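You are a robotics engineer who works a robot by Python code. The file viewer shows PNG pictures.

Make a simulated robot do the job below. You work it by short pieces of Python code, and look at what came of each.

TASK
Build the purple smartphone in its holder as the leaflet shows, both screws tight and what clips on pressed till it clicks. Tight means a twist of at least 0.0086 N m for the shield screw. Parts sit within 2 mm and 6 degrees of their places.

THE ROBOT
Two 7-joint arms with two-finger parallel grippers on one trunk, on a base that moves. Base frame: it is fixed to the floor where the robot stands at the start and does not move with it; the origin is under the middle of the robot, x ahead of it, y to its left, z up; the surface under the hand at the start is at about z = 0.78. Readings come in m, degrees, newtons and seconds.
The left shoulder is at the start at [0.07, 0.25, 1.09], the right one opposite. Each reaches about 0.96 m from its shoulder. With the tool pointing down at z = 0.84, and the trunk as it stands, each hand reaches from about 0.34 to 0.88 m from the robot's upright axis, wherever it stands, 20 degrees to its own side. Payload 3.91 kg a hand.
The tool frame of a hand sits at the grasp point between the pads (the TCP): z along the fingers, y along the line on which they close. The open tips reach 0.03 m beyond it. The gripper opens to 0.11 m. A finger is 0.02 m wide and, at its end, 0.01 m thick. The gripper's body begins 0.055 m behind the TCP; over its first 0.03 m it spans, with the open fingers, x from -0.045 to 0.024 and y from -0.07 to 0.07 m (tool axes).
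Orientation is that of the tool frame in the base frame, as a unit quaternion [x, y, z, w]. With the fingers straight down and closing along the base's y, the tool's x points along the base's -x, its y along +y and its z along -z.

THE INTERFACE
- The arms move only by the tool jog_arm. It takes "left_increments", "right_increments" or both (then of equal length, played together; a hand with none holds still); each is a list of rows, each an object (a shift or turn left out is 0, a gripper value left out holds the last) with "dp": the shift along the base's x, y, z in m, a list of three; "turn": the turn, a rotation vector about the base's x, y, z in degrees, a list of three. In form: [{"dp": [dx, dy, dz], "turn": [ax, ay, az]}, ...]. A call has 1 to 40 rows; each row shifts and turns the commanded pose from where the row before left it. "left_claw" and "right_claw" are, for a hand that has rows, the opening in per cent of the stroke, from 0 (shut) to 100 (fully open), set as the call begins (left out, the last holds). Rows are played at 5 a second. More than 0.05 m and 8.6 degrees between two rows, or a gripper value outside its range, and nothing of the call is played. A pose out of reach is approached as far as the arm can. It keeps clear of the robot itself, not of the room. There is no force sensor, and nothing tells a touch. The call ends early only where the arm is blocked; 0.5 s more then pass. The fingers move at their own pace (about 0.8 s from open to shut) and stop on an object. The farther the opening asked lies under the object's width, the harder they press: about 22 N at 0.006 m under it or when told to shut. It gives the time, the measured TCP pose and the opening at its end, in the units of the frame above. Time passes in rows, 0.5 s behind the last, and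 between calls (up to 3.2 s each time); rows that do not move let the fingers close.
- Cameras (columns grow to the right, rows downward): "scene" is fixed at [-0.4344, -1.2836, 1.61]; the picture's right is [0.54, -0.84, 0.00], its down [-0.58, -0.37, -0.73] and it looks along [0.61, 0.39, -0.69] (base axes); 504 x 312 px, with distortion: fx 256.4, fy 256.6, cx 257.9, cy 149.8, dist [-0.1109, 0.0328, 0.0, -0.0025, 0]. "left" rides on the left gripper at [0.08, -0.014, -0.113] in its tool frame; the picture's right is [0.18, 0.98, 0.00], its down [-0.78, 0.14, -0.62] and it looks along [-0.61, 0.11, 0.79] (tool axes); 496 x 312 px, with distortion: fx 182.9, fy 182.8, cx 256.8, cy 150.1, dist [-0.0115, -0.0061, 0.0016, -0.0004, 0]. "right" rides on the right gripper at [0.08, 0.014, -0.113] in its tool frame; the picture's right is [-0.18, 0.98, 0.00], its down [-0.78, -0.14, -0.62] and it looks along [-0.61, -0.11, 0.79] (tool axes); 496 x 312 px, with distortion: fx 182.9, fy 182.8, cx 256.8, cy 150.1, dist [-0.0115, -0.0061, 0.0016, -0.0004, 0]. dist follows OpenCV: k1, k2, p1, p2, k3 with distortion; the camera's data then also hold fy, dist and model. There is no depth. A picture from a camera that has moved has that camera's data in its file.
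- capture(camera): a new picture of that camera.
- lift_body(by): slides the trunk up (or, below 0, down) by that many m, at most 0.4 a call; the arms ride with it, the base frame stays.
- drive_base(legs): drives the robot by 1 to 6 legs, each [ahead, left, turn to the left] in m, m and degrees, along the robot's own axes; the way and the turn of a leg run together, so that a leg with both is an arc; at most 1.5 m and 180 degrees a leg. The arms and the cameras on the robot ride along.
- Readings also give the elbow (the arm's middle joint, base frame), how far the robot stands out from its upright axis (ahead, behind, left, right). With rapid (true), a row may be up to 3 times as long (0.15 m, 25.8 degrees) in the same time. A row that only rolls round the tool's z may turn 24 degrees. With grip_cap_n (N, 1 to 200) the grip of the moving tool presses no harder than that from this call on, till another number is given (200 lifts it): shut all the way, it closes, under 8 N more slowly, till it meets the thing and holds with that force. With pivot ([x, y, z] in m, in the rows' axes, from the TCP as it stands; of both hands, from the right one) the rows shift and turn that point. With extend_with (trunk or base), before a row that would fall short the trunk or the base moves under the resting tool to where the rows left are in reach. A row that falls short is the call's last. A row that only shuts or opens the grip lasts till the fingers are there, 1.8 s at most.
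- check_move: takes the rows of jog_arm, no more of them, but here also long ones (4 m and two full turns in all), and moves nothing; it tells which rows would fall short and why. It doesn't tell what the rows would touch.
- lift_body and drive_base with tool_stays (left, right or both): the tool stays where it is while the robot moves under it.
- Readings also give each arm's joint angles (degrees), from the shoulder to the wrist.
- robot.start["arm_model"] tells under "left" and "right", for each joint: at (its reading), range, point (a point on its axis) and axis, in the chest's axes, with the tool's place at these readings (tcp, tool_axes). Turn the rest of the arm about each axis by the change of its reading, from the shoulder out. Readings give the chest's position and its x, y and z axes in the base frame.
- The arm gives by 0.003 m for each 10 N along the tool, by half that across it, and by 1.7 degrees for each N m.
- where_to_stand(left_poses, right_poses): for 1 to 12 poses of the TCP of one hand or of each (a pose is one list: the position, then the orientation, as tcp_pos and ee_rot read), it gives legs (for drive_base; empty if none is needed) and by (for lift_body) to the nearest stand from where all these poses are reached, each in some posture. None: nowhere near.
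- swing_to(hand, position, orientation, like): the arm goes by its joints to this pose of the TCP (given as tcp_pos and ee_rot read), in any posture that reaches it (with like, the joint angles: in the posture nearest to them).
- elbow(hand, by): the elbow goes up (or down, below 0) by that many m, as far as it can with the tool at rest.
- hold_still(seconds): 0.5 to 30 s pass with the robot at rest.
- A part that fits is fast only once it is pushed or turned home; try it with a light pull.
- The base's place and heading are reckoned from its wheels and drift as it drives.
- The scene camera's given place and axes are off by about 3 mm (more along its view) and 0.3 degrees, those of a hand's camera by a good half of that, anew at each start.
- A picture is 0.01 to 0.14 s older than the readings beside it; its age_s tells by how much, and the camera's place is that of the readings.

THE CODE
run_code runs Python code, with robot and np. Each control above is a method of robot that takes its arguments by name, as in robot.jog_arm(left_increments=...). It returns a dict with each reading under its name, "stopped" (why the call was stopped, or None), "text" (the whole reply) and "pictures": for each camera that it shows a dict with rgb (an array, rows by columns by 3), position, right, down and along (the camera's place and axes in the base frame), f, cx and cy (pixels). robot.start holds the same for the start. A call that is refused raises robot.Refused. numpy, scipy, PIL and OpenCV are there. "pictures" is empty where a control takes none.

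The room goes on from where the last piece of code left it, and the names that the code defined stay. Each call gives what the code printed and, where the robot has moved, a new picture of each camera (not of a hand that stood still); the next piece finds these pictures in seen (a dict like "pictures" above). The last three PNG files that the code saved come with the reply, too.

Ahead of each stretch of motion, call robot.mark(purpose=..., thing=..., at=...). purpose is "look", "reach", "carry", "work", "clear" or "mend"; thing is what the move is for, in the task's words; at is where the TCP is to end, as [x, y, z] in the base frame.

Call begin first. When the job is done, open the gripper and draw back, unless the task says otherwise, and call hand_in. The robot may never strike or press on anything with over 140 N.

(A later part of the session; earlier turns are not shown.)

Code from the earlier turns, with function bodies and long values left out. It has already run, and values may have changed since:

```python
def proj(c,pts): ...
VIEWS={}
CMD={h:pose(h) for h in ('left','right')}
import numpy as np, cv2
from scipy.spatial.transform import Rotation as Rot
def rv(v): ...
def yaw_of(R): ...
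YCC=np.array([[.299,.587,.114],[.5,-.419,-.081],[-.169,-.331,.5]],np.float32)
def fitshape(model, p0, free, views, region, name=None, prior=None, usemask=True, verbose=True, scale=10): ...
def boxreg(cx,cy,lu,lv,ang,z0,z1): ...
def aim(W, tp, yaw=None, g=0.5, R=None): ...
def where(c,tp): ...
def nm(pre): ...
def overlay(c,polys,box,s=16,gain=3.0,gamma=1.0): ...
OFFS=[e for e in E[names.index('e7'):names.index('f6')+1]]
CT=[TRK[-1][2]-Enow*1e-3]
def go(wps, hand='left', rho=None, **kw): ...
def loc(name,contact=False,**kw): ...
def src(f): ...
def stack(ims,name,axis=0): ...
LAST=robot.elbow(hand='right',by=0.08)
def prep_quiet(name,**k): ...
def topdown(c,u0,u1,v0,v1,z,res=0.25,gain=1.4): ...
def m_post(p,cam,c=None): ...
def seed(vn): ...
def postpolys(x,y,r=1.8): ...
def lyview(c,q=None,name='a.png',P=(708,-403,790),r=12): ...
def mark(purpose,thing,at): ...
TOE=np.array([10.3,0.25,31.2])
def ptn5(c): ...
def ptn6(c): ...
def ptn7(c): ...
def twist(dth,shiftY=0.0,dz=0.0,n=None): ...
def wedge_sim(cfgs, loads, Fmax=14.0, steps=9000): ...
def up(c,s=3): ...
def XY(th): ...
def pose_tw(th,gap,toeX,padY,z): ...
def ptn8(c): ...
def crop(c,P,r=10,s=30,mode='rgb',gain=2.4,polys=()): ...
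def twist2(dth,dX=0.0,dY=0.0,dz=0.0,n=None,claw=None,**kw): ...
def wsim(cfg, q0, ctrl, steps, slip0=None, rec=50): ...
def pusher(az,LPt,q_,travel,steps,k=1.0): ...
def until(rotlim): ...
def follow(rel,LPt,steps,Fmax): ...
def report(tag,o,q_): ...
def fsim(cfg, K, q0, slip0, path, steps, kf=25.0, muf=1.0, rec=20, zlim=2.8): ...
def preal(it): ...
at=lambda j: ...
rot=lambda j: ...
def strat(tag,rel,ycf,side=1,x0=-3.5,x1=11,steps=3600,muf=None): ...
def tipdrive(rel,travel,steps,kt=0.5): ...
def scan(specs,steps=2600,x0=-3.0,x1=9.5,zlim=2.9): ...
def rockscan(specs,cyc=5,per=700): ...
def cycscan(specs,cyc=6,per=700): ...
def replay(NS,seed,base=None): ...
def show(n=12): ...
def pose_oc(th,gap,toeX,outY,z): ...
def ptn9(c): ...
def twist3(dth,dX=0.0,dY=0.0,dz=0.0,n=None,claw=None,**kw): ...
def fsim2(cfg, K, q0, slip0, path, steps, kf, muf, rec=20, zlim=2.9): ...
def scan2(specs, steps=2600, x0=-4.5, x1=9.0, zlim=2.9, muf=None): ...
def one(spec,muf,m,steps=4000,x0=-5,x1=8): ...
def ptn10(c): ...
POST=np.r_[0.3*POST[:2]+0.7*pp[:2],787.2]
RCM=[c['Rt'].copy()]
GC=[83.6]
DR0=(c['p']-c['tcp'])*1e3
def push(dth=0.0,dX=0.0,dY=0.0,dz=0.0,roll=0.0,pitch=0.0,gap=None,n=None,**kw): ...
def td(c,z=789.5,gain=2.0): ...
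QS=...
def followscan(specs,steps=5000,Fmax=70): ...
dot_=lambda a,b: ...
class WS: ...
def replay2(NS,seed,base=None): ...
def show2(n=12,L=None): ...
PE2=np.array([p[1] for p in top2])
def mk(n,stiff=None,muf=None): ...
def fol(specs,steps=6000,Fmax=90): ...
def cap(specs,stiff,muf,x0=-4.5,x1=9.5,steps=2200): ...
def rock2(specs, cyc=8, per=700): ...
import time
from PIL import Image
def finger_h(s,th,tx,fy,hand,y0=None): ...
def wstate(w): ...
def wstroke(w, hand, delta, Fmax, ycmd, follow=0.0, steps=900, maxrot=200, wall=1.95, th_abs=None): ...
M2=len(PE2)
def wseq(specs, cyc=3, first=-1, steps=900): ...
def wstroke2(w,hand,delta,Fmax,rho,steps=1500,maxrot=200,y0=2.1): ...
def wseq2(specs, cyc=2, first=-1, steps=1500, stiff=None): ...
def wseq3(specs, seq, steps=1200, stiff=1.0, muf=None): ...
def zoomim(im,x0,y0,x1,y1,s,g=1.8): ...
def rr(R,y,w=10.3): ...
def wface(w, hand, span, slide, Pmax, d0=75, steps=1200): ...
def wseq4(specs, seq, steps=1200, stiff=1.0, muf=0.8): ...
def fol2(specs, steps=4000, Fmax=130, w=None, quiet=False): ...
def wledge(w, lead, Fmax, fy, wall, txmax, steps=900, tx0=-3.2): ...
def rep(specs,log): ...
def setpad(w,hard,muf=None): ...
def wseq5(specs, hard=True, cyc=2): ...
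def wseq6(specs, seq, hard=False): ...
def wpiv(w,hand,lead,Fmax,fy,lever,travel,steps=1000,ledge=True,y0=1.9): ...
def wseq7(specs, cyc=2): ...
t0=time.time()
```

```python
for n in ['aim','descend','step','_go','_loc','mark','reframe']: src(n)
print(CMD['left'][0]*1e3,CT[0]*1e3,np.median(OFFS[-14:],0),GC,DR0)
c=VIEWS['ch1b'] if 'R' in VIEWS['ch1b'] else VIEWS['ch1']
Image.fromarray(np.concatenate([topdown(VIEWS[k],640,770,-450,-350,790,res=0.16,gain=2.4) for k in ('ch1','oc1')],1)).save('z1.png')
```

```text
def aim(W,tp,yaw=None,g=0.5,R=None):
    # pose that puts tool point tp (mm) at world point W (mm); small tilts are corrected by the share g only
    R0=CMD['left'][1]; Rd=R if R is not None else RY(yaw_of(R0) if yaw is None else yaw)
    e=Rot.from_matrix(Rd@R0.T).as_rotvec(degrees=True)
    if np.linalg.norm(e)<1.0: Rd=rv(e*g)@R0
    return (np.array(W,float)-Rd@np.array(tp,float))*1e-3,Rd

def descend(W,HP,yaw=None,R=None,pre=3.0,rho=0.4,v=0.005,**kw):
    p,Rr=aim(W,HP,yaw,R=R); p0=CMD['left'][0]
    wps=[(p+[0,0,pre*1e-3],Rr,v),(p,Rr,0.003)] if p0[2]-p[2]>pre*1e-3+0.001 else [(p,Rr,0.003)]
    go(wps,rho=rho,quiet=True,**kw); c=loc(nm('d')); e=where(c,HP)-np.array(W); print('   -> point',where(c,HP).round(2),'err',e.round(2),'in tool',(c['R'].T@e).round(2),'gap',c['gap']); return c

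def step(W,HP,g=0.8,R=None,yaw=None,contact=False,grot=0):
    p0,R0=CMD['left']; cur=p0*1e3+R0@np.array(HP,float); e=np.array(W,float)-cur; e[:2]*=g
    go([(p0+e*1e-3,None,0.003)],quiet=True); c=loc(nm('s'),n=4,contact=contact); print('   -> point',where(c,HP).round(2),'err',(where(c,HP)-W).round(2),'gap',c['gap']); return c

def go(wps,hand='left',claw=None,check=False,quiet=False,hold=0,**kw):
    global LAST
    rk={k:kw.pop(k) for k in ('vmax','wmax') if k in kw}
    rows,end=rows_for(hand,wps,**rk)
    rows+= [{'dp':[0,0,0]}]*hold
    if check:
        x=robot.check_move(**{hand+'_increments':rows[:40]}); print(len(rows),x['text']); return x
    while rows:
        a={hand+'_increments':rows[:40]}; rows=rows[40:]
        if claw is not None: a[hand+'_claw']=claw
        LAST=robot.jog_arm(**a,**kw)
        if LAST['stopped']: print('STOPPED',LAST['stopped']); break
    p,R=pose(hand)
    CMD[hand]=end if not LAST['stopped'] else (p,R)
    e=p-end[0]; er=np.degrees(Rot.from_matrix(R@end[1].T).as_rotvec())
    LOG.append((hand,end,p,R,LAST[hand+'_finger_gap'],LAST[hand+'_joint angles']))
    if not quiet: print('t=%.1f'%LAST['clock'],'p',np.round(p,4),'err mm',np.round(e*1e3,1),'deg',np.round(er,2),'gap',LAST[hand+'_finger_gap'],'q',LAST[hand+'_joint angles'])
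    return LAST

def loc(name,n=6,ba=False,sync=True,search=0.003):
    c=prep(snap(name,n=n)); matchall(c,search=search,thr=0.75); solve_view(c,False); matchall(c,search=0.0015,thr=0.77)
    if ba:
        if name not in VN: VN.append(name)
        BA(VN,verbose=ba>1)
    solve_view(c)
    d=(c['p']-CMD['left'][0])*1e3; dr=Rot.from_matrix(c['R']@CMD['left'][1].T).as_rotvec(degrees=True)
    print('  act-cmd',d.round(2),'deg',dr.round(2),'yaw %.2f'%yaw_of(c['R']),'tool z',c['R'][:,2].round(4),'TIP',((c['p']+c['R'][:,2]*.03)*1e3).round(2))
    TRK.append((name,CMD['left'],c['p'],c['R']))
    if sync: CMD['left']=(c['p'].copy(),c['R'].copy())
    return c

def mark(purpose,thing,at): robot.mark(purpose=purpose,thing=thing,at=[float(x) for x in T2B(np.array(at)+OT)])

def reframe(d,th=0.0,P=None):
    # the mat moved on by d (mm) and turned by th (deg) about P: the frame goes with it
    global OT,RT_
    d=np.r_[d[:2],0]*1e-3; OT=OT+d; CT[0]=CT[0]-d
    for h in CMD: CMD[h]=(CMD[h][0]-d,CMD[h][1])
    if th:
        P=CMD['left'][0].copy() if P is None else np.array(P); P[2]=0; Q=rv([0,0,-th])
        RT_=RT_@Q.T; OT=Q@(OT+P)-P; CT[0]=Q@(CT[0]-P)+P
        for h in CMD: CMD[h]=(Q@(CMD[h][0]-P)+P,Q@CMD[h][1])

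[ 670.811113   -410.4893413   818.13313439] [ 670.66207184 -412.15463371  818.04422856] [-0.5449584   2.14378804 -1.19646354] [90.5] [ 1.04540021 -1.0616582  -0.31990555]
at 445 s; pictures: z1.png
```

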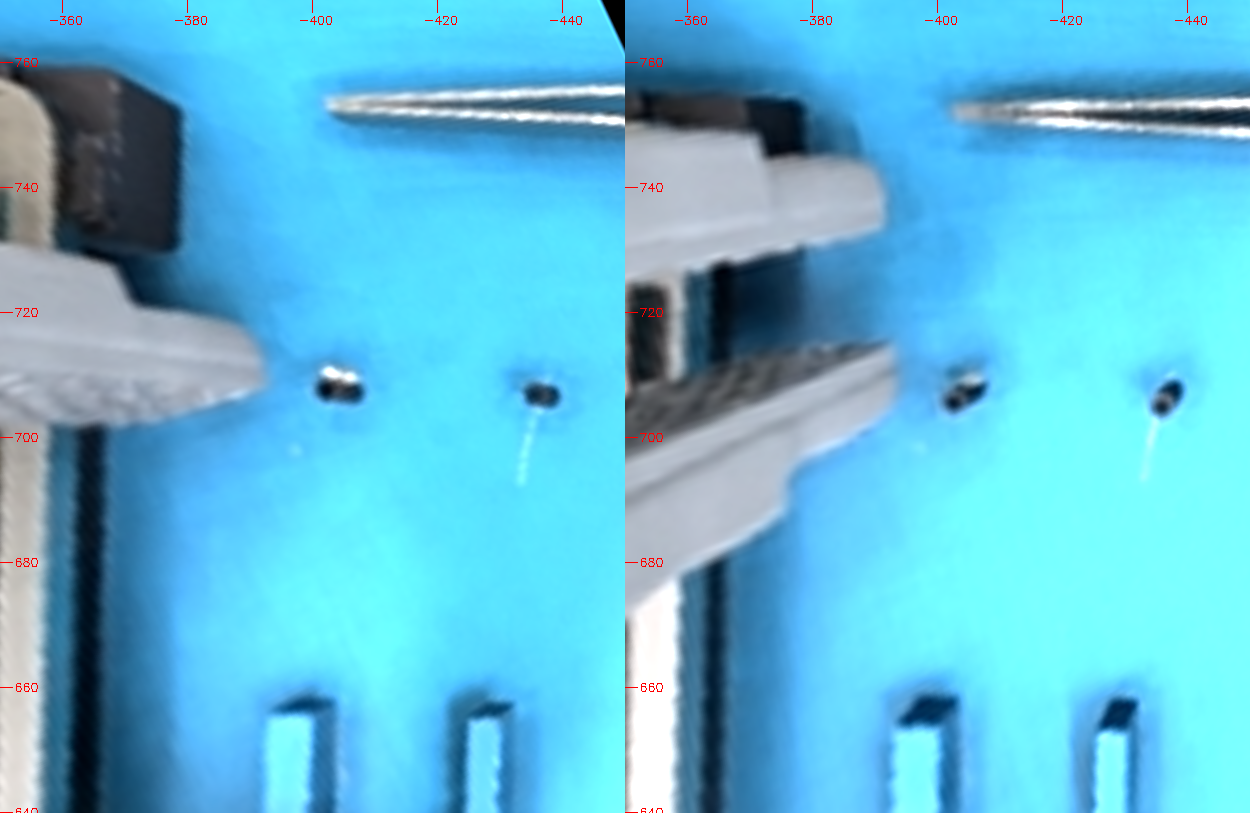

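```python
def ptn11(c):
    R=c['R']; X=R[:,0]*[1,1,0]; X/=np.linalg.norm(X); Y=np.array([-X[1],X[0],0]); g=c['gap']*500
    a=where(c,[0,0.25-g,31.2]); f2=where(c,[0,0.25+g+3,31.2]); nn=where(c,[-10.7,0.25+g+10,31.2]); nn2=where(c,[10.3,0.25+g+10,31.2]); e=a-POST
    print('theta %.1f | heel X %.2f toe X %.2f pad1 Y %.2f z %.2f | anchor (%.1f,%.1f) z %.2f north %.1f'%(np.degrees(np.arctan2(X[1],X[0])),e@X-10.3,e@X+10.3,e@Y,a[2],f2[0],f2[1],f2[2],max(nn[1],nn2[1])),'gap',c['gap'],'tilt X %.2f Y %.2f'%(np.degrees(R[:,2]@X),np.degrees(R[:,2]@Y)),'q7',c['q'][6])
p,R=pose_tw(-155,22,4.5+20.6,4.2,801.5)
mark('mend','the wedged shield screw',p)
p0,R0=CMD['left']
go([(p0+[0,0,0.0145],R0,0.01)],quiet=True)
go([(p,R)],claw=22/1.104,rho=0.5,grip_cap_n=200,hold=1); GC[0]=22
c=loc('an1',search=0.005); ptn11(c)
Image.fromarray(td(c)).save('z1.png')
```

```text
t=447.9 p [ 0.6907 -0.4044  0.8313] err mm [-0.3  0.6 -1.4] deg [-0.23  0.28 -0.5 ] gap 0.0216 q [85.9, 27.0, -95.2, 107.1, -95.5, 84.0, -74.0]
pose [ 691.71 -406.68  831.3 ] sd [0.21 0.15 0.5 ] n 8 rms px 0.74 d_read [ 0.97 -2.87 -0.75 -0.02 -0.02  0.32] bad [('deco2', [1.3, 0.3]), ('scrD', [0.0, 0.7]), ('ped2', [0.2, -1.3]), ('Ashped1', [0.3, -1.2]), ('Afped2', [0.1, -1.4]), ('Adeco1', [-0.7, 0.3]), ('Afped5', [-0.8, 0.2])]
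  act-cmd [ 0.69 -1.59 -1.4 ] deg [-0.26  0.25 -0.2 ] yaw 24.80 tool z [-0.0044 -0.0045 -1.    ] TIP [ 691.58 -406.81  801.3 ]
  off-mean [ 1.03 -1.83 -0.76]
theta -155.2 | heel X 4.75 toe X 25.35 pad1 Y 5.86 z 800.12 | anchor (685.7,-394.1) z 800.07 north -383.2 gap 0.0216 tilt X 0.34 Y 0.13 q7 -74.0
at 448 s; pictures: scene, left, z1.png
```

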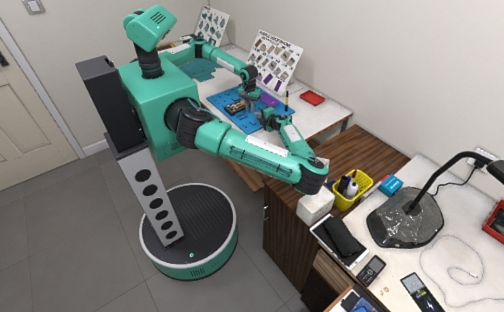

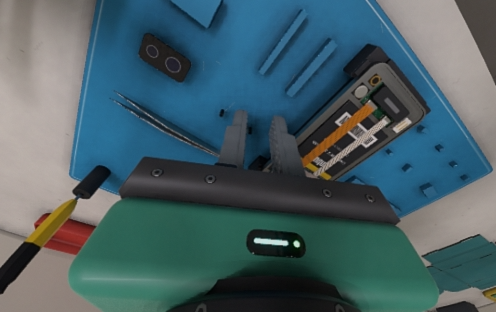

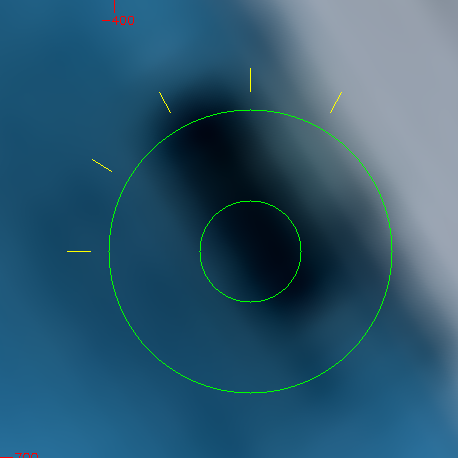

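```python
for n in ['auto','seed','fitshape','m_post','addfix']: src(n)
print(QS); lyview(c,QS,name='z1.png',r=14)
Image.fromarray(zoomim(c['f32'],100,0,420,200,5,g=1.9)).save('z2.png')
```

```text
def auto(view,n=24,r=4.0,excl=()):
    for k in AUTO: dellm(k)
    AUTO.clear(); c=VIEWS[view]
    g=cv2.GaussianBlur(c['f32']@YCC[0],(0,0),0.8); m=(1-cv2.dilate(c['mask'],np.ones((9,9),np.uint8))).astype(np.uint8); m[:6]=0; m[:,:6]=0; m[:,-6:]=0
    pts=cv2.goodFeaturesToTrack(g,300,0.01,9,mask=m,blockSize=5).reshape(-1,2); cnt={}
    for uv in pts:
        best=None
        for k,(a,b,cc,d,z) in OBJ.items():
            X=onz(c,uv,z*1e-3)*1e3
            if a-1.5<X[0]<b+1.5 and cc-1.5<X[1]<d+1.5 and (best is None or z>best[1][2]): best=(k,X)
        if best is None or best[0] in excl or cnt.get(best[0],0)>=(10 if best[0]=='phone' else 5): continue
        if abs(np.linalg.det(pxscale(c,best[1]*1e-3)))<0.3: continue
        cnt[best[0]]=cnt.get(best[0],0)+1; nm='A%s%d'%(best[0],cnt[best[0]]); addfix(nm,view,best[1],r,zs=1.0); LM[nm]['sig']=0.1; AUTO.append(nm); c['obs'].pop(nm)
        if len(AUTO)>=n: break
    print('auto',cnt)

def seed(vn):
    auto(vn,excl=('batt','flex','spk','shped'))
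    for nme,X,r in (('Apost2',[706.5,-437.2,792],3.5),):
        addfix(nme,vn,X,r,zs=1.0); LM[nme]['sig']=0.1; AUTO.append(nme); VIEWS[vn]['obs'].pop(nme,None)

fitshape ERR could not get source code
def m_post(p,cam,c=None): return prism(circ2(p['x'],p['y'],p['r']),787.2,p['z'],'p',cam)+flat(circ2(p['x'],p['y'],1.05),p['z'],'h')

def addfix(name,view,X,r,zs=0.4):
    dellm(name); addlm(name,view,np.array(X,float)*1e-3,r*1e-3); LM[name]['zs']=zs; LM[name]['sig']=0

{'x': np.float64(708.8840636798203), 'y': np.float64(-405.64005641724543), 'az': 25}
at 448 s; pictures: z1.png, z2.png
```

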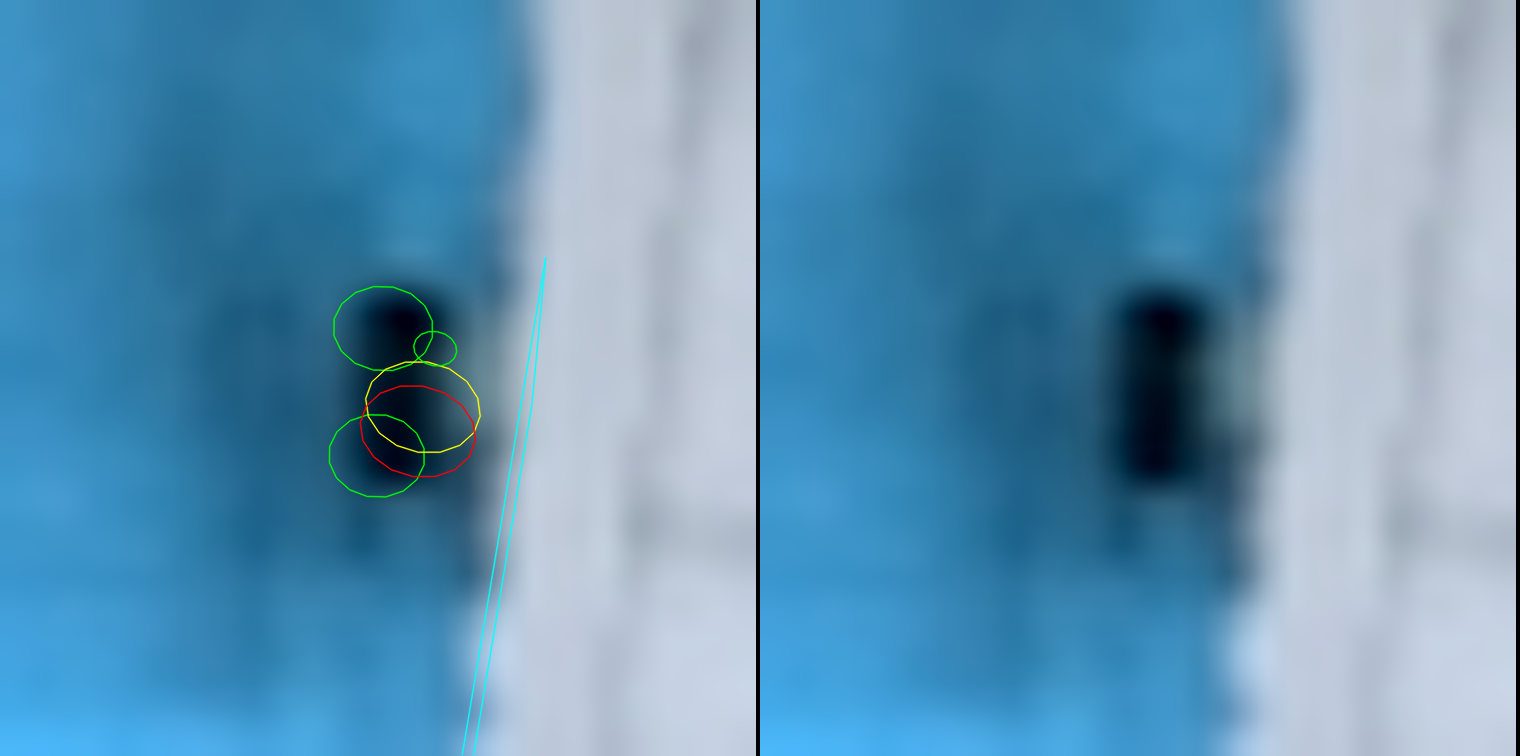

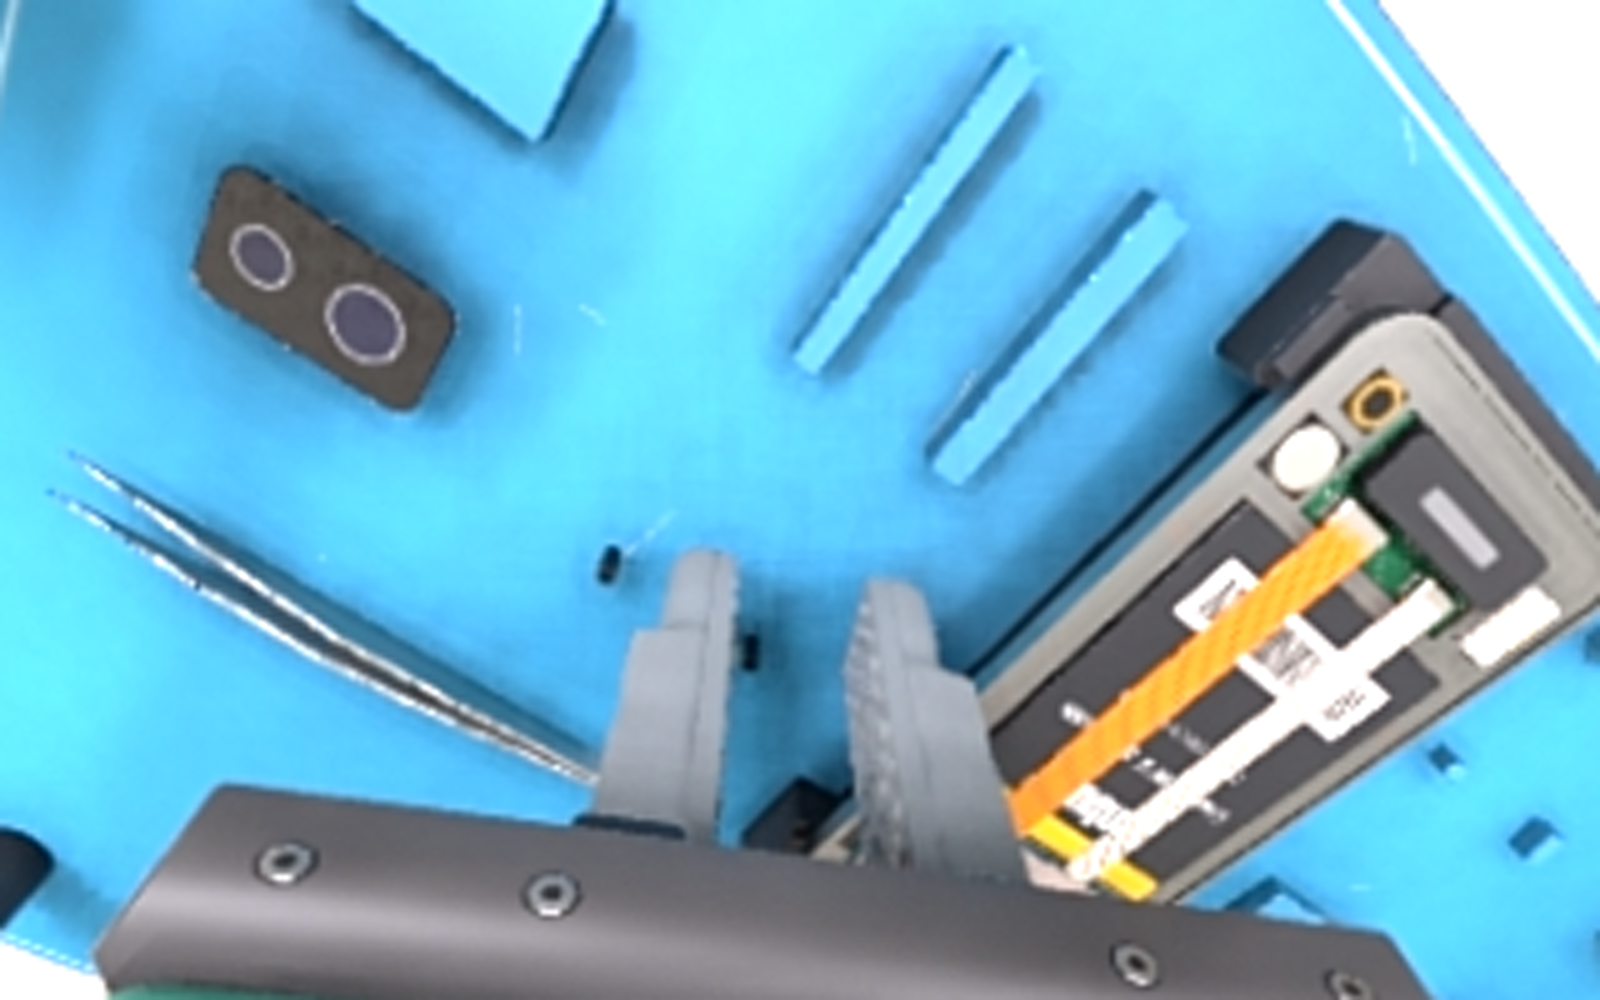

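```python
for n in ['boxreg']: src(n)
def fitposts(c,name=None):
    o=[]
    for P in (POST[:2],POST[:2]+[-0.8,-32.1]):
        q=fitshape(m_post,dict(x=P[0],y=P[1],r=1.8,z=795.9),['x','y'],[c],boxreg(P[0],P[1],7,7,0,786,797),name,verbose=False); o.append([q['x']-P[0],q['y']-P[1]])
    return np.array(o)
print(fitposts(c,'z1.png').round(2), fitposts(VIEWS['ch1']).round(2),fitposts(VIEWS['ch_172']).round(2))
print(np.round(c['p']*1e3,2), np.round(c['tcp']*1e3,2))
```

```text
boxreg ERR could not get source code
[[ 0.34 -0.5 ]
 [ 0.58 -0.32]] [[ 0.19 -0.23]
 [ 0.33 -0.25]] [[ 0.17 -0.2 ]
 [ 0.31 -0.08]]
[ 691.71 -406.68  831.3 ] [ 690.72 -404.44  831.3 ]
at 448 s; pictures: z1.png
```

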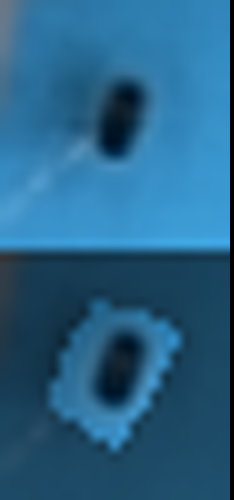

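```python
seed('an1'); POST0=POST.copy(); POST=POST0+[0.38,-0.45,0]
ptn11(c)
def pushA(dth=0.0,dX=0.0,dY=0.0,dz=0.0,roll=0.0,pitch=0.0,gap=None,n=None,search=0.004,**kw):
    p0,R0=CMD['left']; X=R0[:,0]*[1,1,0]; X/=np.linalg.norm(X); Y=np.array([-X[1],X[0],0]); w=np.array([0,0,dth])+roll*X+pitch*Y
    n=n or max(1,int(np.ceil(max(abs(dth)/2.0,abs(dY)/2.5,abs(dX)/2.5,abs(dz)/2.5)))); wps=[]
    for k in range(1,n+1): wps.append((p0+(X*dX+Y*dY)*1e-3*k/n+[0,0,dz*1e-3*min(1,(k+1)/n)],rv(w*k/n)@R0))
    if gap is not None: GC[0]=gap
    go(wps,quiet=True,claw=None if gap is None else gap/1.104,**kw); RCM[0]=rv(w)@RCM[0]
    return lookA(search)
def lookA(search=0.004):
    c=prep_quiet(nm('an'),contact=True,search=search); ptn11(c); X=c['R'][:,0]*[1,1,0]; X/=np.linalg.norm(X); Y=np.array([-X[1],X[0],0])
    e=Rot.from_matrix(RCM[0]@c['Rt'].T).as_rotvec(degrees=True); o=(CT[0]-c['tcp'])*1e3-OA0; g=c['gap']*1e3
    print('  held: twist %.2f roll %.2f pitch %.2f | lag X %.1f Y %.1f z %.1f | grip %.0f'%(e[2],e@X,e@Y,o@X,o@Y,o[2],np.clip(3.7*(GC[0]-g),-22,22)),'dread',((c['p']-c['tcp'])*1e3-DR0).round(1),'yaw vs read %.2f'%(yaw_of(c['R'])-yaw_of(c['Rt'])),'n',len(c['obs']),LAST['stopped'])
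    return c
p,R=pose_tw(-155,21.6,4.0+20.6,3.6,788.3); R0=CMD['left'][1]
p,R=aim(where(dict(p=p,R=R),TOE),TOE,R=R)
go([(p+[0,0,0.004],R,0.008),(p,R,0.004)],quiet=True,rho=0.4)
c=loc('an2',search=0.004); ptn11(c); print(fitposts(c).round(2))
RCM[0]=c['Rt'].copy(); OA0=(CT[0]-c['tcp'])*1e3; DR0=(c['p']-c['tcp'])*1e3
```

```text
auto {'phone': 10, 'fped': 5, 'deco': 5}
theta -155.2 | heel X 4.91 toe X 25.51 pad1 Y 5.29 z 800.12 | anchor (685.7,-394.1) z 800.07 north -383.2 gap 0.0216 tilt X 0.34 Y 0.13 q7 -74.0
pose [ 692.58 -404.92  819.62] sd [0.06 0.08 0.11] n 24 rms px 0.50 d_read [ 1.53 -3.17 -0.61 -0.09  0.02  0.3 ] bad [('deco2', [1.7, 0.6]), ('ped1', [0.2, -2.3]), ('ped2', [0.1, -1.3])]
  act-cmd [ 0.81 -0.01  0.15] deg [ 0.3  -0.06 -0.05] yaw 24.85 tool z [-0.0012  0.003  -1.    ] TIP [ 692.54 -404.83  789.62]
  off-mean [ 1.23 -0.61 -0.16]
theta -155.2 | heel X 3.19 toe X 23.79 pad1 Y 3.87 z 788.38 | anchor (686.6,-392.1) z 788.46 north -381.2 gap 0.0216 tilt X -0.01 Y -0.19 q7 -73.9
[[-0.03 -0.48]
 [ 0.03  0.14]]
at 449 s; pictures: scene, left
```

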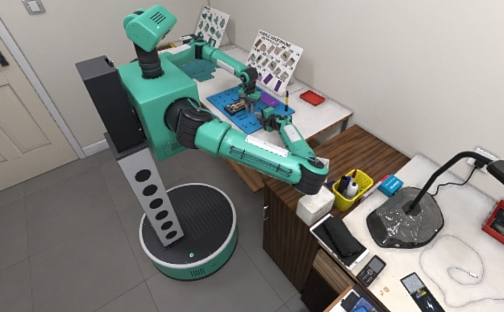

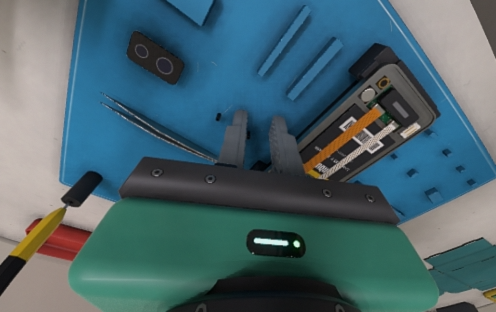

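```python
c=pushA(dY=-0.6,dz=-2.5,roll=0.5)
c=pushA(dz=-8.0,roll=0.7)
```

```text
theta -155.2 | heel X 3.23 toe X 23.83 pad1 Y 3.76 z 786.69 | anchor (686.6,-392.1) z 786.39 north -381.2 gap 0.0215 tilt X -0.03 Y 0.68 q7 -73.9
  held: twist -0.11 roll -0.42 pitch 0.05 | lag X -1.4 Y -0.4 z 0.3 | grip 2 dread [1.1 0.8 0.9] yaw vs read 0.23 n 23 None
theta -155.2 | heel X 3.33 toe X 23.93 pad1 Y 4.65 z 786.60 | anchor (686.5,-392.1) z 786.27 north -381.3 gap 0.0224 tilt X 0.03 Y 0.73 q7 -74.3
  held: twist 0.00 roll 0.18 pitch 0.17 | lag X -1.4 Y -0.7 z -7.6 | grip -1 dread [1.1 0.7 0.9] yaw vs read 0.28 n 23 None
at 451 s; pictures: scene
```

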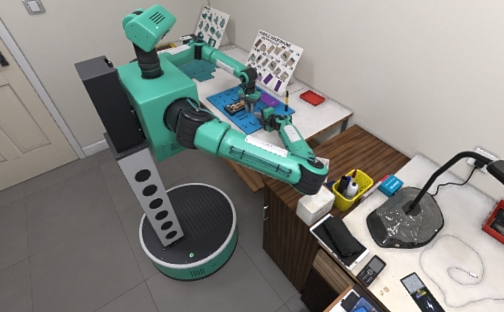

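```python
OA1=(CT[0]-VIEWS['an2']['p'])*1e3
c2=VIEWS['an2']; 
def lookA(search=0.004):
    c=prep_quiet(nm('an'),contact=True,search=search); ptn11(c); X=c['R'][:,0]*[1,1,0]; X/=np.linalg.norm(X); Y=np.array([-X[1],X[0],0])
    e=Rot.from_matrix(RCM[0]@c['R'].T).as_rotvec(degrees=True); o=-c['off']; g=c['gap']*1e3
    print('  held: twist %.2f roll %.2f pitch %.2f | lag X %.1f Y %.1f z %.1f | grip %.0f'%(e[2],e@X,e@Y,o@X,o@Y,o[2],np.clip(3.7*(GC[0]-g),-22,22)),'dread',((c['p']-c['tcp'])*1e3-DR0).round(1),'yaw vs read %.2f'%(yaw_of(c['R'])-yaw_of(c['Rt'])),'n',len(c['obs']),LAST['stopped'])
    return c
RCM[0]=RCM[0]@c2['Rt'].T@c2['R']; DR0=(c['p']-c['tcp'])*1e3; GC[0]=21.6
c=pushA(dz=-7.5,roll=0.6,dY=-4.0,dth=3.5,dX=-0.8)
```

```text
theta -152.6 | heel X 2.24 toe X 22.84 pad1 Y 2.70 z 786.88 | anchor (686.5,-391.7) z 786.28 north -380.6 gap 0.0214 tilt X -0.19 Y 1.40 q7 -71.6
  held: twist 0.92 roll 0.22 pitch -0.20 | lag X 0.3 Y -4.3 z -16.0 | grip 1 dread [-2.6  0.  -0.9] yaw vs read 0.28 n 25 None
at 451 s; pictures: scene
```

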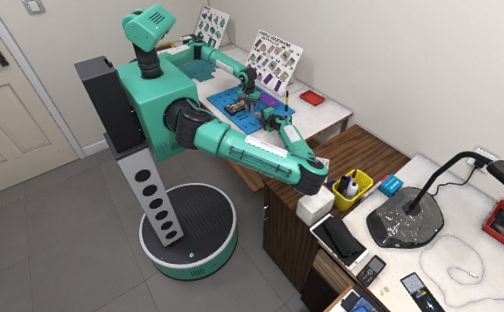

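```python
c=pushA(roll=-0.6,dth=5.5,dX=-1.5,dY=-0.3)
lyview(c,QS,name='z1.png',r=14)
```

```text
theta -147.7 | heel X 0.36 toe X 20.96 pad1 Y 2.03 z 786.70 | anchor (686.1,-391.2) z 786.27 north -379.6 gap 0.0223 tilt X -0.28 Y 0.96 q7 -66.7
  held: twist 1.53 roll 0.05 pitch -0.25 | lag X -0.5 Y -4.7 z -15.9 | grip -3 dread [-1.9  0.8 -1.8] yaw vs read 0.11 n 25 None
at 452 s; pictures: scene, left, z1.png
```

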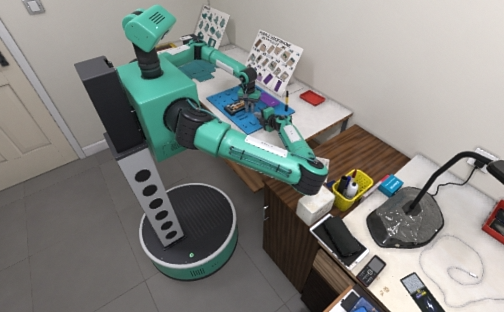

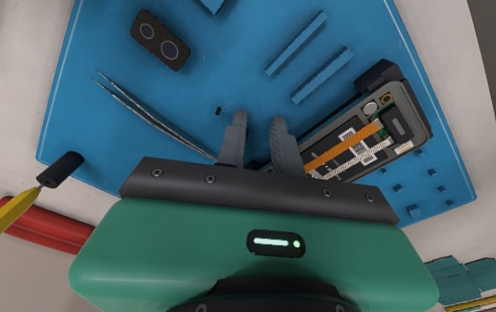

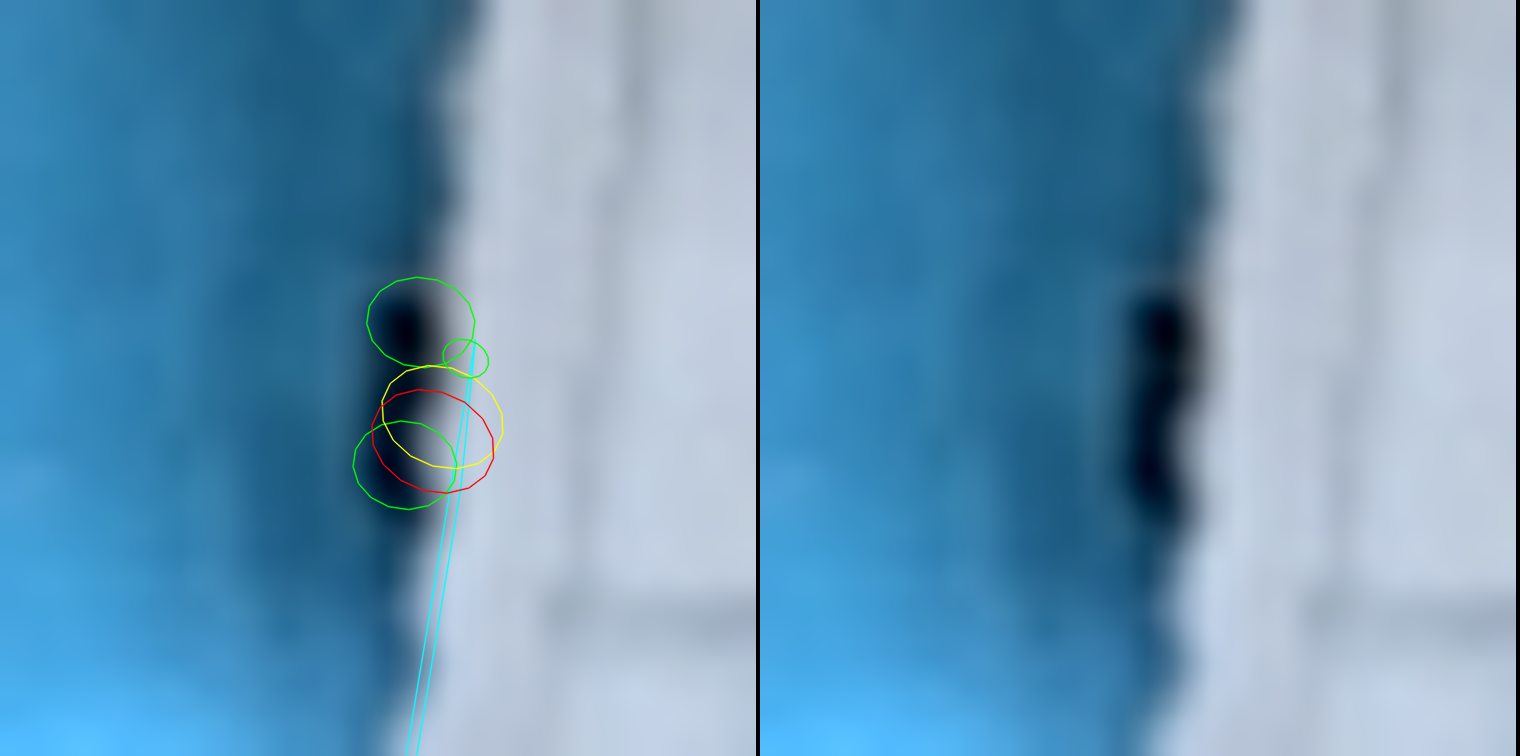

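```python
c=pushA(dth=4.0,dX=-2.0,dY=-2.0,roll=-0.2)
```

```text
theta -144.6 | heel X 0.13 toe X 20.73 pad1 Y 2.22 z 786.77 | anchor (685.0,-391.5) z 786.34 north -379.6 gap 0.0235 tilt X 0.09 Y 0.91 q7 -64.0
  held: twist 2.40 roll -0.10 pitch 0.13 | lag X -3.0 Y -6.7 z -16.0 | grip -7 dread [-1.9  0.7 -1.8] yaw vs read 0.24 n 25 None
at 453 s; pictures: scene, left
```

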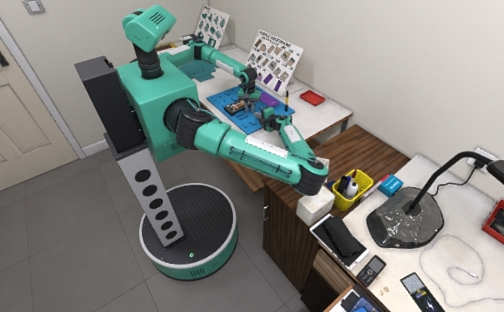

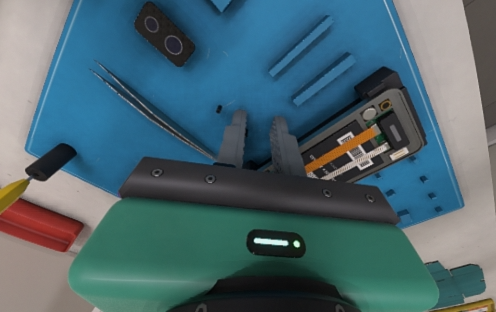

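```python
c=pushA(pitch=-1.7,dz=-4.0,dX=-5.0,dth=1.0,roll=0.3)
```

```text
theta -144.2 | heel X 0.17 toe X 20.77 pad1 Y 2.28 z 786.91 | anchor (684.9,-391.6) z 786.36 north -379.7 gap 0.0236 tilt X 1.14 Y 1.18 q7 -64.7
  held: twist 3.01 roll -0.14 pitch -0.53 | lag X -7.5 Y -6.6 z -20.1 | grip -7 dread [-1.9  0.7 -1.8] yaw vs read 0.17 n 25 None
at 454 s; pictures: scene
```

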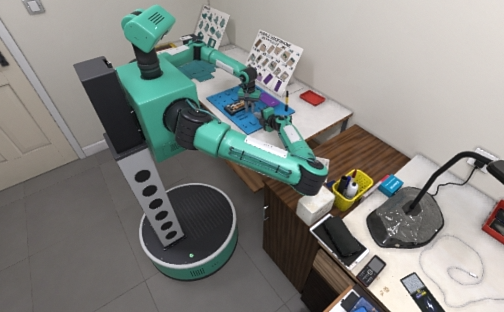

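```python
c=pushA(dX=+6.0,dth=-3.6,roll=-0.5)
c=pushA(gap=24.7,dY=-0.5,hold=1)
```

```text
theta -145.2 | heel X 0.75 toe X 21.35 pad1 Y 1.75 z 786.74 | anchor (684.8,-391.8) z 786.33 north -379.9 gap 0.0228 tilt X 1.11 Y 0.90 q7 -65.4
  held: twist 0.42 roll -0.37 pitch -0.55 | lag X -1.8 Y -6.5 z -20.0 | grip -4 dread [-2.   0.7 -1.8] yaw vs read 0.44 n 26 None
theta -145.3 | heel X 0.75 toe X 21.35 pad1 Y 3.96 z 786.89 | anchor (684.8,-391.8) z 786.33 north -379.9 gap 0.025 tilt X 0.80 Y 1.15 q7 -65.3
  held: twist 0.53 roll -0.62 pitch -0.86 | lag X -2.0 Y -7.9 z -20.1 | grip -1 dread [-1.   0.3 -0.3] yaw vs read 0.21 n 26 None
at 455 s; pictures: scene
```

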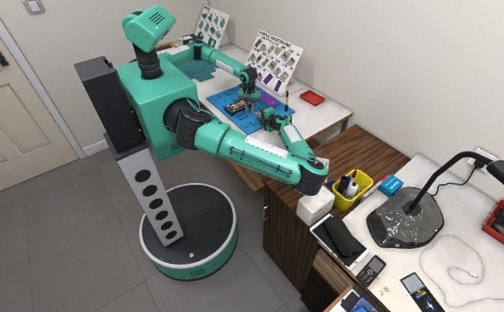

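```python
c=pushA(dY=-3.0,roll=-0.3)
```

```text
theta -145.1 | heel X 0.63 toe X 21.23 pad1 Y 3.42 z 786.93 | anchor (684.8,-391.6) z 786.35 north -379.8 gap 0.0246 tilt X 1.15 Y 1.21 q7 -65.4
  held: twist 0.37 roll -0.98 pitch -0.52 | lag X -1.7 Y -10.6 z -20.1 | grip 0 dread [-0.8  0.3 -0.4] yaw vs read 0.24 n 26 None
at 457 s; pictures: scene
```

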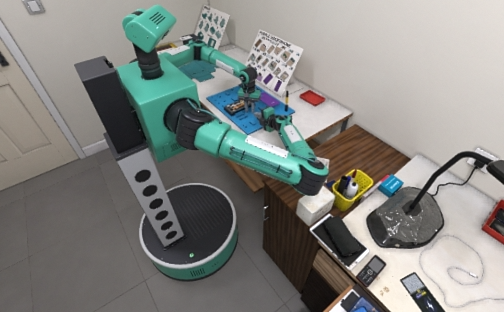

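```python
c=pushA(gap=23.8,roll=-0.4,hold=3)
```

```text
theta -145.1 | heel X 0.51 toe X 21.11 pad1 Y 3.50 z 786.96 | anchor (684.7,-391.3) z 786.28 north -379.5 gap 0.025 tilt X 1.13 Y 1.38 q7 -65.2
  held: twist 0.31 roll -1.55 pitch -0.53 | lag X -1.6 Y -10.4 z -20.1 | grip -4 dread [-0.1 -0.6 -0.8] yaw vs read 0.19 n 26 None
at 462 s; pictures: scene
```

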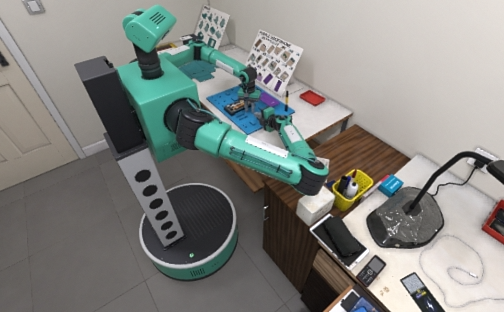

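```python
from scipy.ndimage import map_coordinates
def fingerprof(c,sgn,g0,ys):
    # mean brightness across the toe face of a finger, as a function of tool y
    zs=np.arange(-14,0,0.7); Yc=c['f32']@YCC[0]; Bc=c['f32'][...,2]-c['f32'][...,0]
    P=np.array([[where(c,[10.3,0.25+sgn*(g0/2+y),z]) for z in zs] for y in ys]); uv=proj(c,P*1e-3)
    return np.stack([map_coordinates(A,[uv[...,1],uv[...,0]],order=1).mean(1) for A in (Yc,Bc)],-1)
def gapcam(c,ref,gref):
    ys=np.arange(-3,22,0.1); out=[]
    for sgn in (-1,1):
        a=fingerprof(ref,sgn,gref,ys); g=c['gap']*1e3; best=[]
        ds=np.arange(-1.5,1.51,0.05); b=fingerprof(c,sgn,g,np.arange(-4.5,23.5,0.05))
        for k,d in enumerate(ds):
            bb=b[k:k+2*len(ys):2][:len(ys)]; da=np.diff(a[:len(bb),1]); db=np.diff(bb[:,1]); best.append(da@db/np.linalg.norm(da)/np.linalg.norm(db))
        out.append(g+2*ds[np.argmax(best)])
    return out
names=[k for k in VIEWS if k.startswith('an')]
for k in names: print(k,VIEWS[k]['gap'],np.round(gapcam(VIEWS[k],VIEWS['an2'],21.6),2))
```

```text
an1 0.0216 [21.5 18.6]
an2 0.0216 [21.6 21.6]
an_173 0.0215 [21.5 20.9]
an_174 0.0224 [22.  22.2]
an_175 0.0214 [21.3 21. ]
an_176 0.0223 [22.2 22.2]
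an_177 0.0235 [23.2 23.1]
an_178 0.0236 [23.3 23.3]
an_179 0.0228 [23.1 23.4]
an_180 0.025 [24.9 25.1]
an_181 0.0246 [24.5 24.8]
an_182 0.025 [24.7 25.2]
at 462 s; pictures: none, as the robot has not moved
```

```python
def gc(c):
    g=gapcam(c,VIEWS['an2'],21.6); print('  camera gap',np.round(g,2)); return g
c=pushA(dY=+7.0,roll=1.5); gc(c)
```

```text
theta -144.8 | heel X 0.33 toe X 20.93 pad1 Y 3.55 z 786.77 | anchor (684.9,-391.5) z 786.25 north -379.6 gap 0.0249 tilt X 0.83 Y 1.08 q7 -65.0
  held: twist 0.02 roll 0.25 pitch -0.84 | lag X -1.7 Y -3.7 z -20.0 | grip -4 dread [ 0.1 -0.9 -0.8] yaw vs read 0.24 n 24 None
  camera gap [24.9 25.4]
at 467 s; pictures: scene
```

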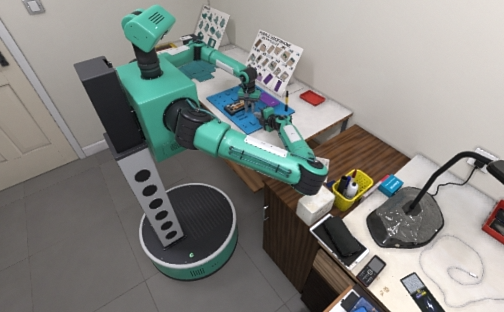

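```python
c=pushA(gap=20.7,hold=2,dY=1.0,roll=0.1); gc(c)
```

```text
theta -144.8 | heel X 0.44 toe X 21.04 pad1 Y 3.31 z 786.93 | anchor (684.6,-391.3) z 786.75 north -379.4 gap 0.0249 tilt X 0.98 Y 0.37 q7 -65.3
  held: twist 0.05 roll 1.05 pitch -0.68 | lag X -1.7 Y -2.8 z -20.3 | grip -16 dread [-0.1 -0.9 -0.4] yaw vs read 0.23 n 16 None
  camera gap [24.7 25. ]
at 471 s; pictures: scene
```

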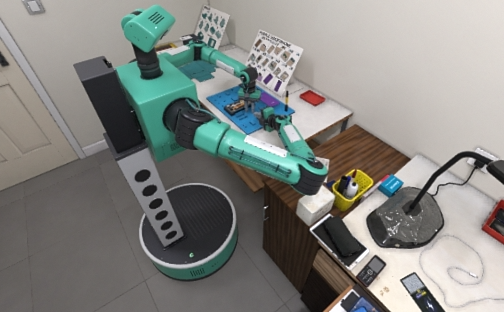

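```python
c=pushA(roll=1.8,hold=1); gc(c)
```

```text
theta -145.0 | heel X 0.45 toe X 21.05 pad1 Y 3.50 z 787.38 | anchor (684.7,-391.4) z 786.29 north -379.5 gap 0.025 tilt X 1.00 Y 2.23 q7 -65.1
  held: twist 0.17 roll 0.99 pitch -0.66 | lag X -1.7 Y -1.9 z -20.3 | grip -16 dread [-1.1  1.  -0.6] yaw vs read 0.29 n 26 None
  camera gap [24.8 24.9]
at 475 s; pictures: scene
```

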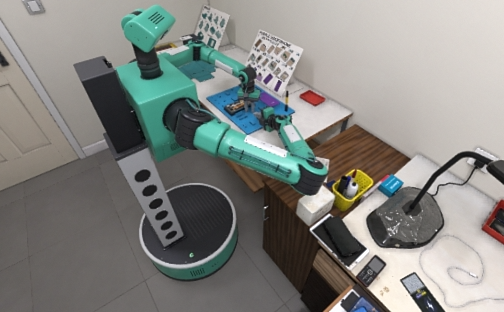

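```python
def padview(names,name='z1.png',r=11):
    ims=[]
    for k in names:
        cc=VIEWS[k] if isinstance(k,str) else k; uv=proj(cc,np.r_[POST[:2],791]*1e-3).round().astype(int); box=(uv[0]-r,uv[1]-r,uv[0]+r,uv[1]+r); g=cc['gap']*500
        pad=[([where(cc,[xx,0.25-g,zz]) for xx,zz in ((10.3,31.2),(-10.3,31.2),(-10.3,22),(10.3,22))],(0,255,255))]
        ims.append(np.concatenate([overlay(cc,pad+postpolys(*POST[:2]),box,s=18,gain=2.6,gamma=0.8),overlay(cc,[],box,s=18,gain=2.6,gamma=0.8)],0))
    stack(ims,name,axis=1)
padview(['an2','an_178','an_180',c])
accR=np.mean([robot.capture(camera='right')['pictures']['right']['rgb'] for i in range(6)],0)
Image.fromarray(zoomim(accR,225,0,310,70,16)).save('z2.png')
print(LAST['text'])
```

```text
clock: 474.7
left_tcp_pos: [0.5226, -0.62, 0.8183]
left_ee_rot: [-0.139, 0.99, -0.019, -0.005]
left_finger_gap: 0.025
left_joint angles: [83.2, 28.5, -94.5, 106.9, -98.0, 82.1, -65.1]
left_elbow: [0.5639, -0.2434, 1.0465]
right_tcp_pos: [0.4309, -0.7341, 0.8665]
right_ee_rot: [0.782, -0.139, 0.106, -0.598]
right_finger_gap: 0.0
right_joint angles: [66.4, 57.0, -89.9, 116.8, -31.6, 27.2, 4.5]
right_elbow: [0.0911, -1.1355, 0.9968]
left joints allow a turn about the tool's z of: [100.0, -240.0]
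trunk travel left (down, up): [-0.524, 0.416]
robot x, y, heading: [0.0161, -0.4976, -19.6]
stands out: [0.579, 0.29, 0.49, 0.646]
chest position: [0.0134, -0.4981, 1.0903]
chest axes: [[0.9407, -0.3392, 0.0005], [0.3392, 0.9407, 0.0011], [-0.0009, -0.0008, 1.0]]
at 477 s; pictures: z1.png, z2.png
```

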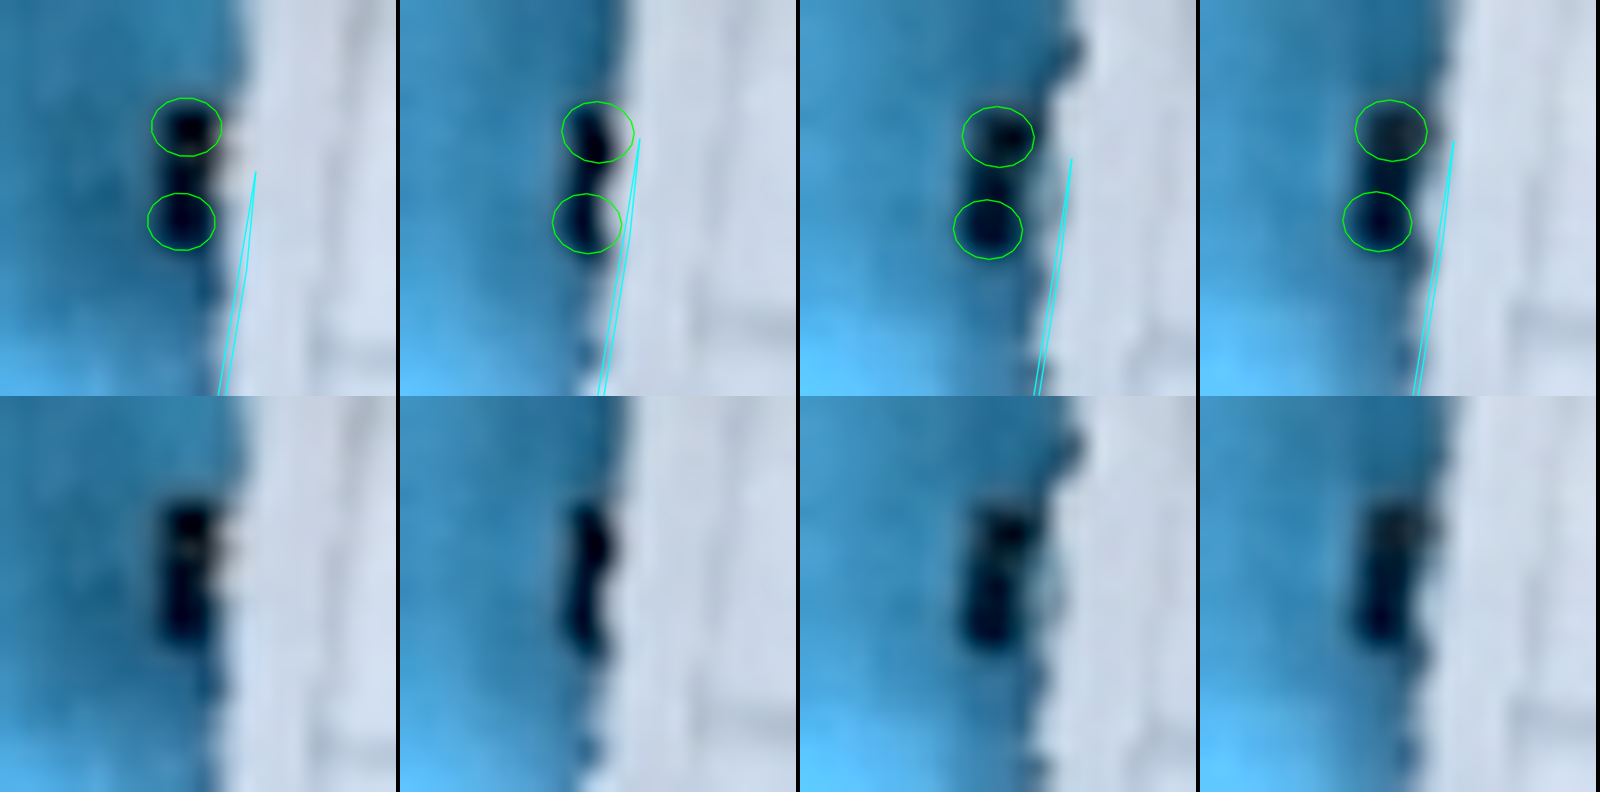

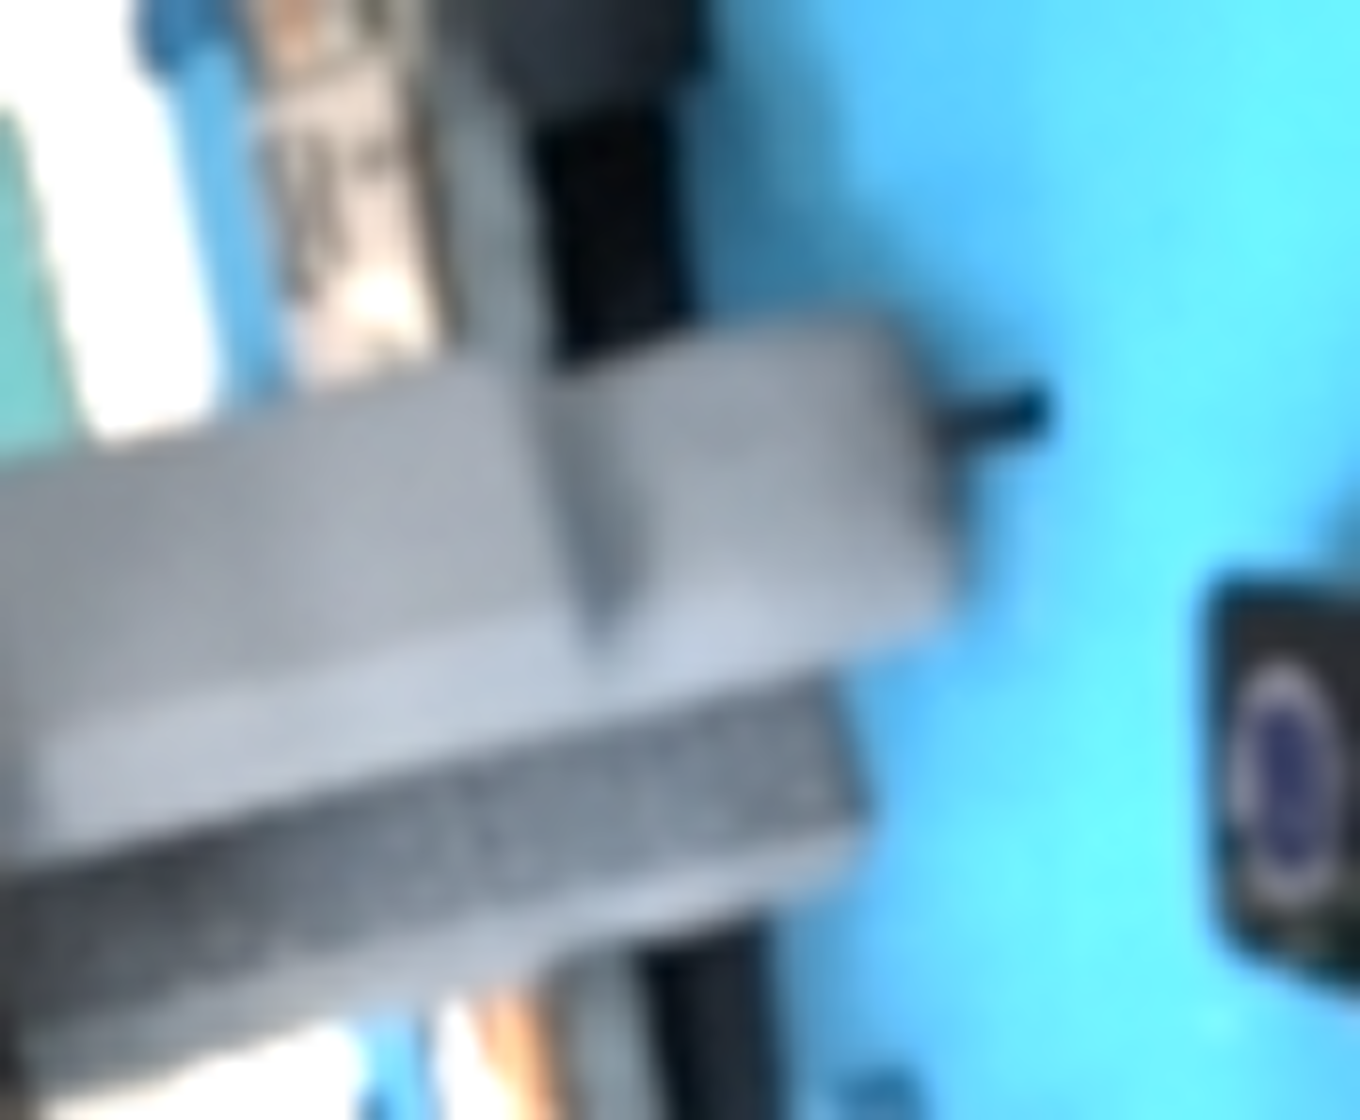

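```python
c=pushA(roll=-0.7,dth=-1.6,dX=1.5,hold=1); gc(c)
```

```text
theta -146.0 | heel X 0.95 toe X 21.55 pad1 Y 3.24 z 787.20 | anchor (684.6,-391.3) z 786.36 north -379.5 gap 0.0246 tilt X 0.92 Y 1.74 q7 -66.1
  held: twist -0.35 roll 0.78 pitch -0.75 | lag X -0.5 Y -2.0 z -20.2 | grip -14 dread [-1.2  0.9 -0.4] yaw vs read 0.26 n 26 None
  camera gap [24.5 24.8]
at 477 s; pictures: scene
```

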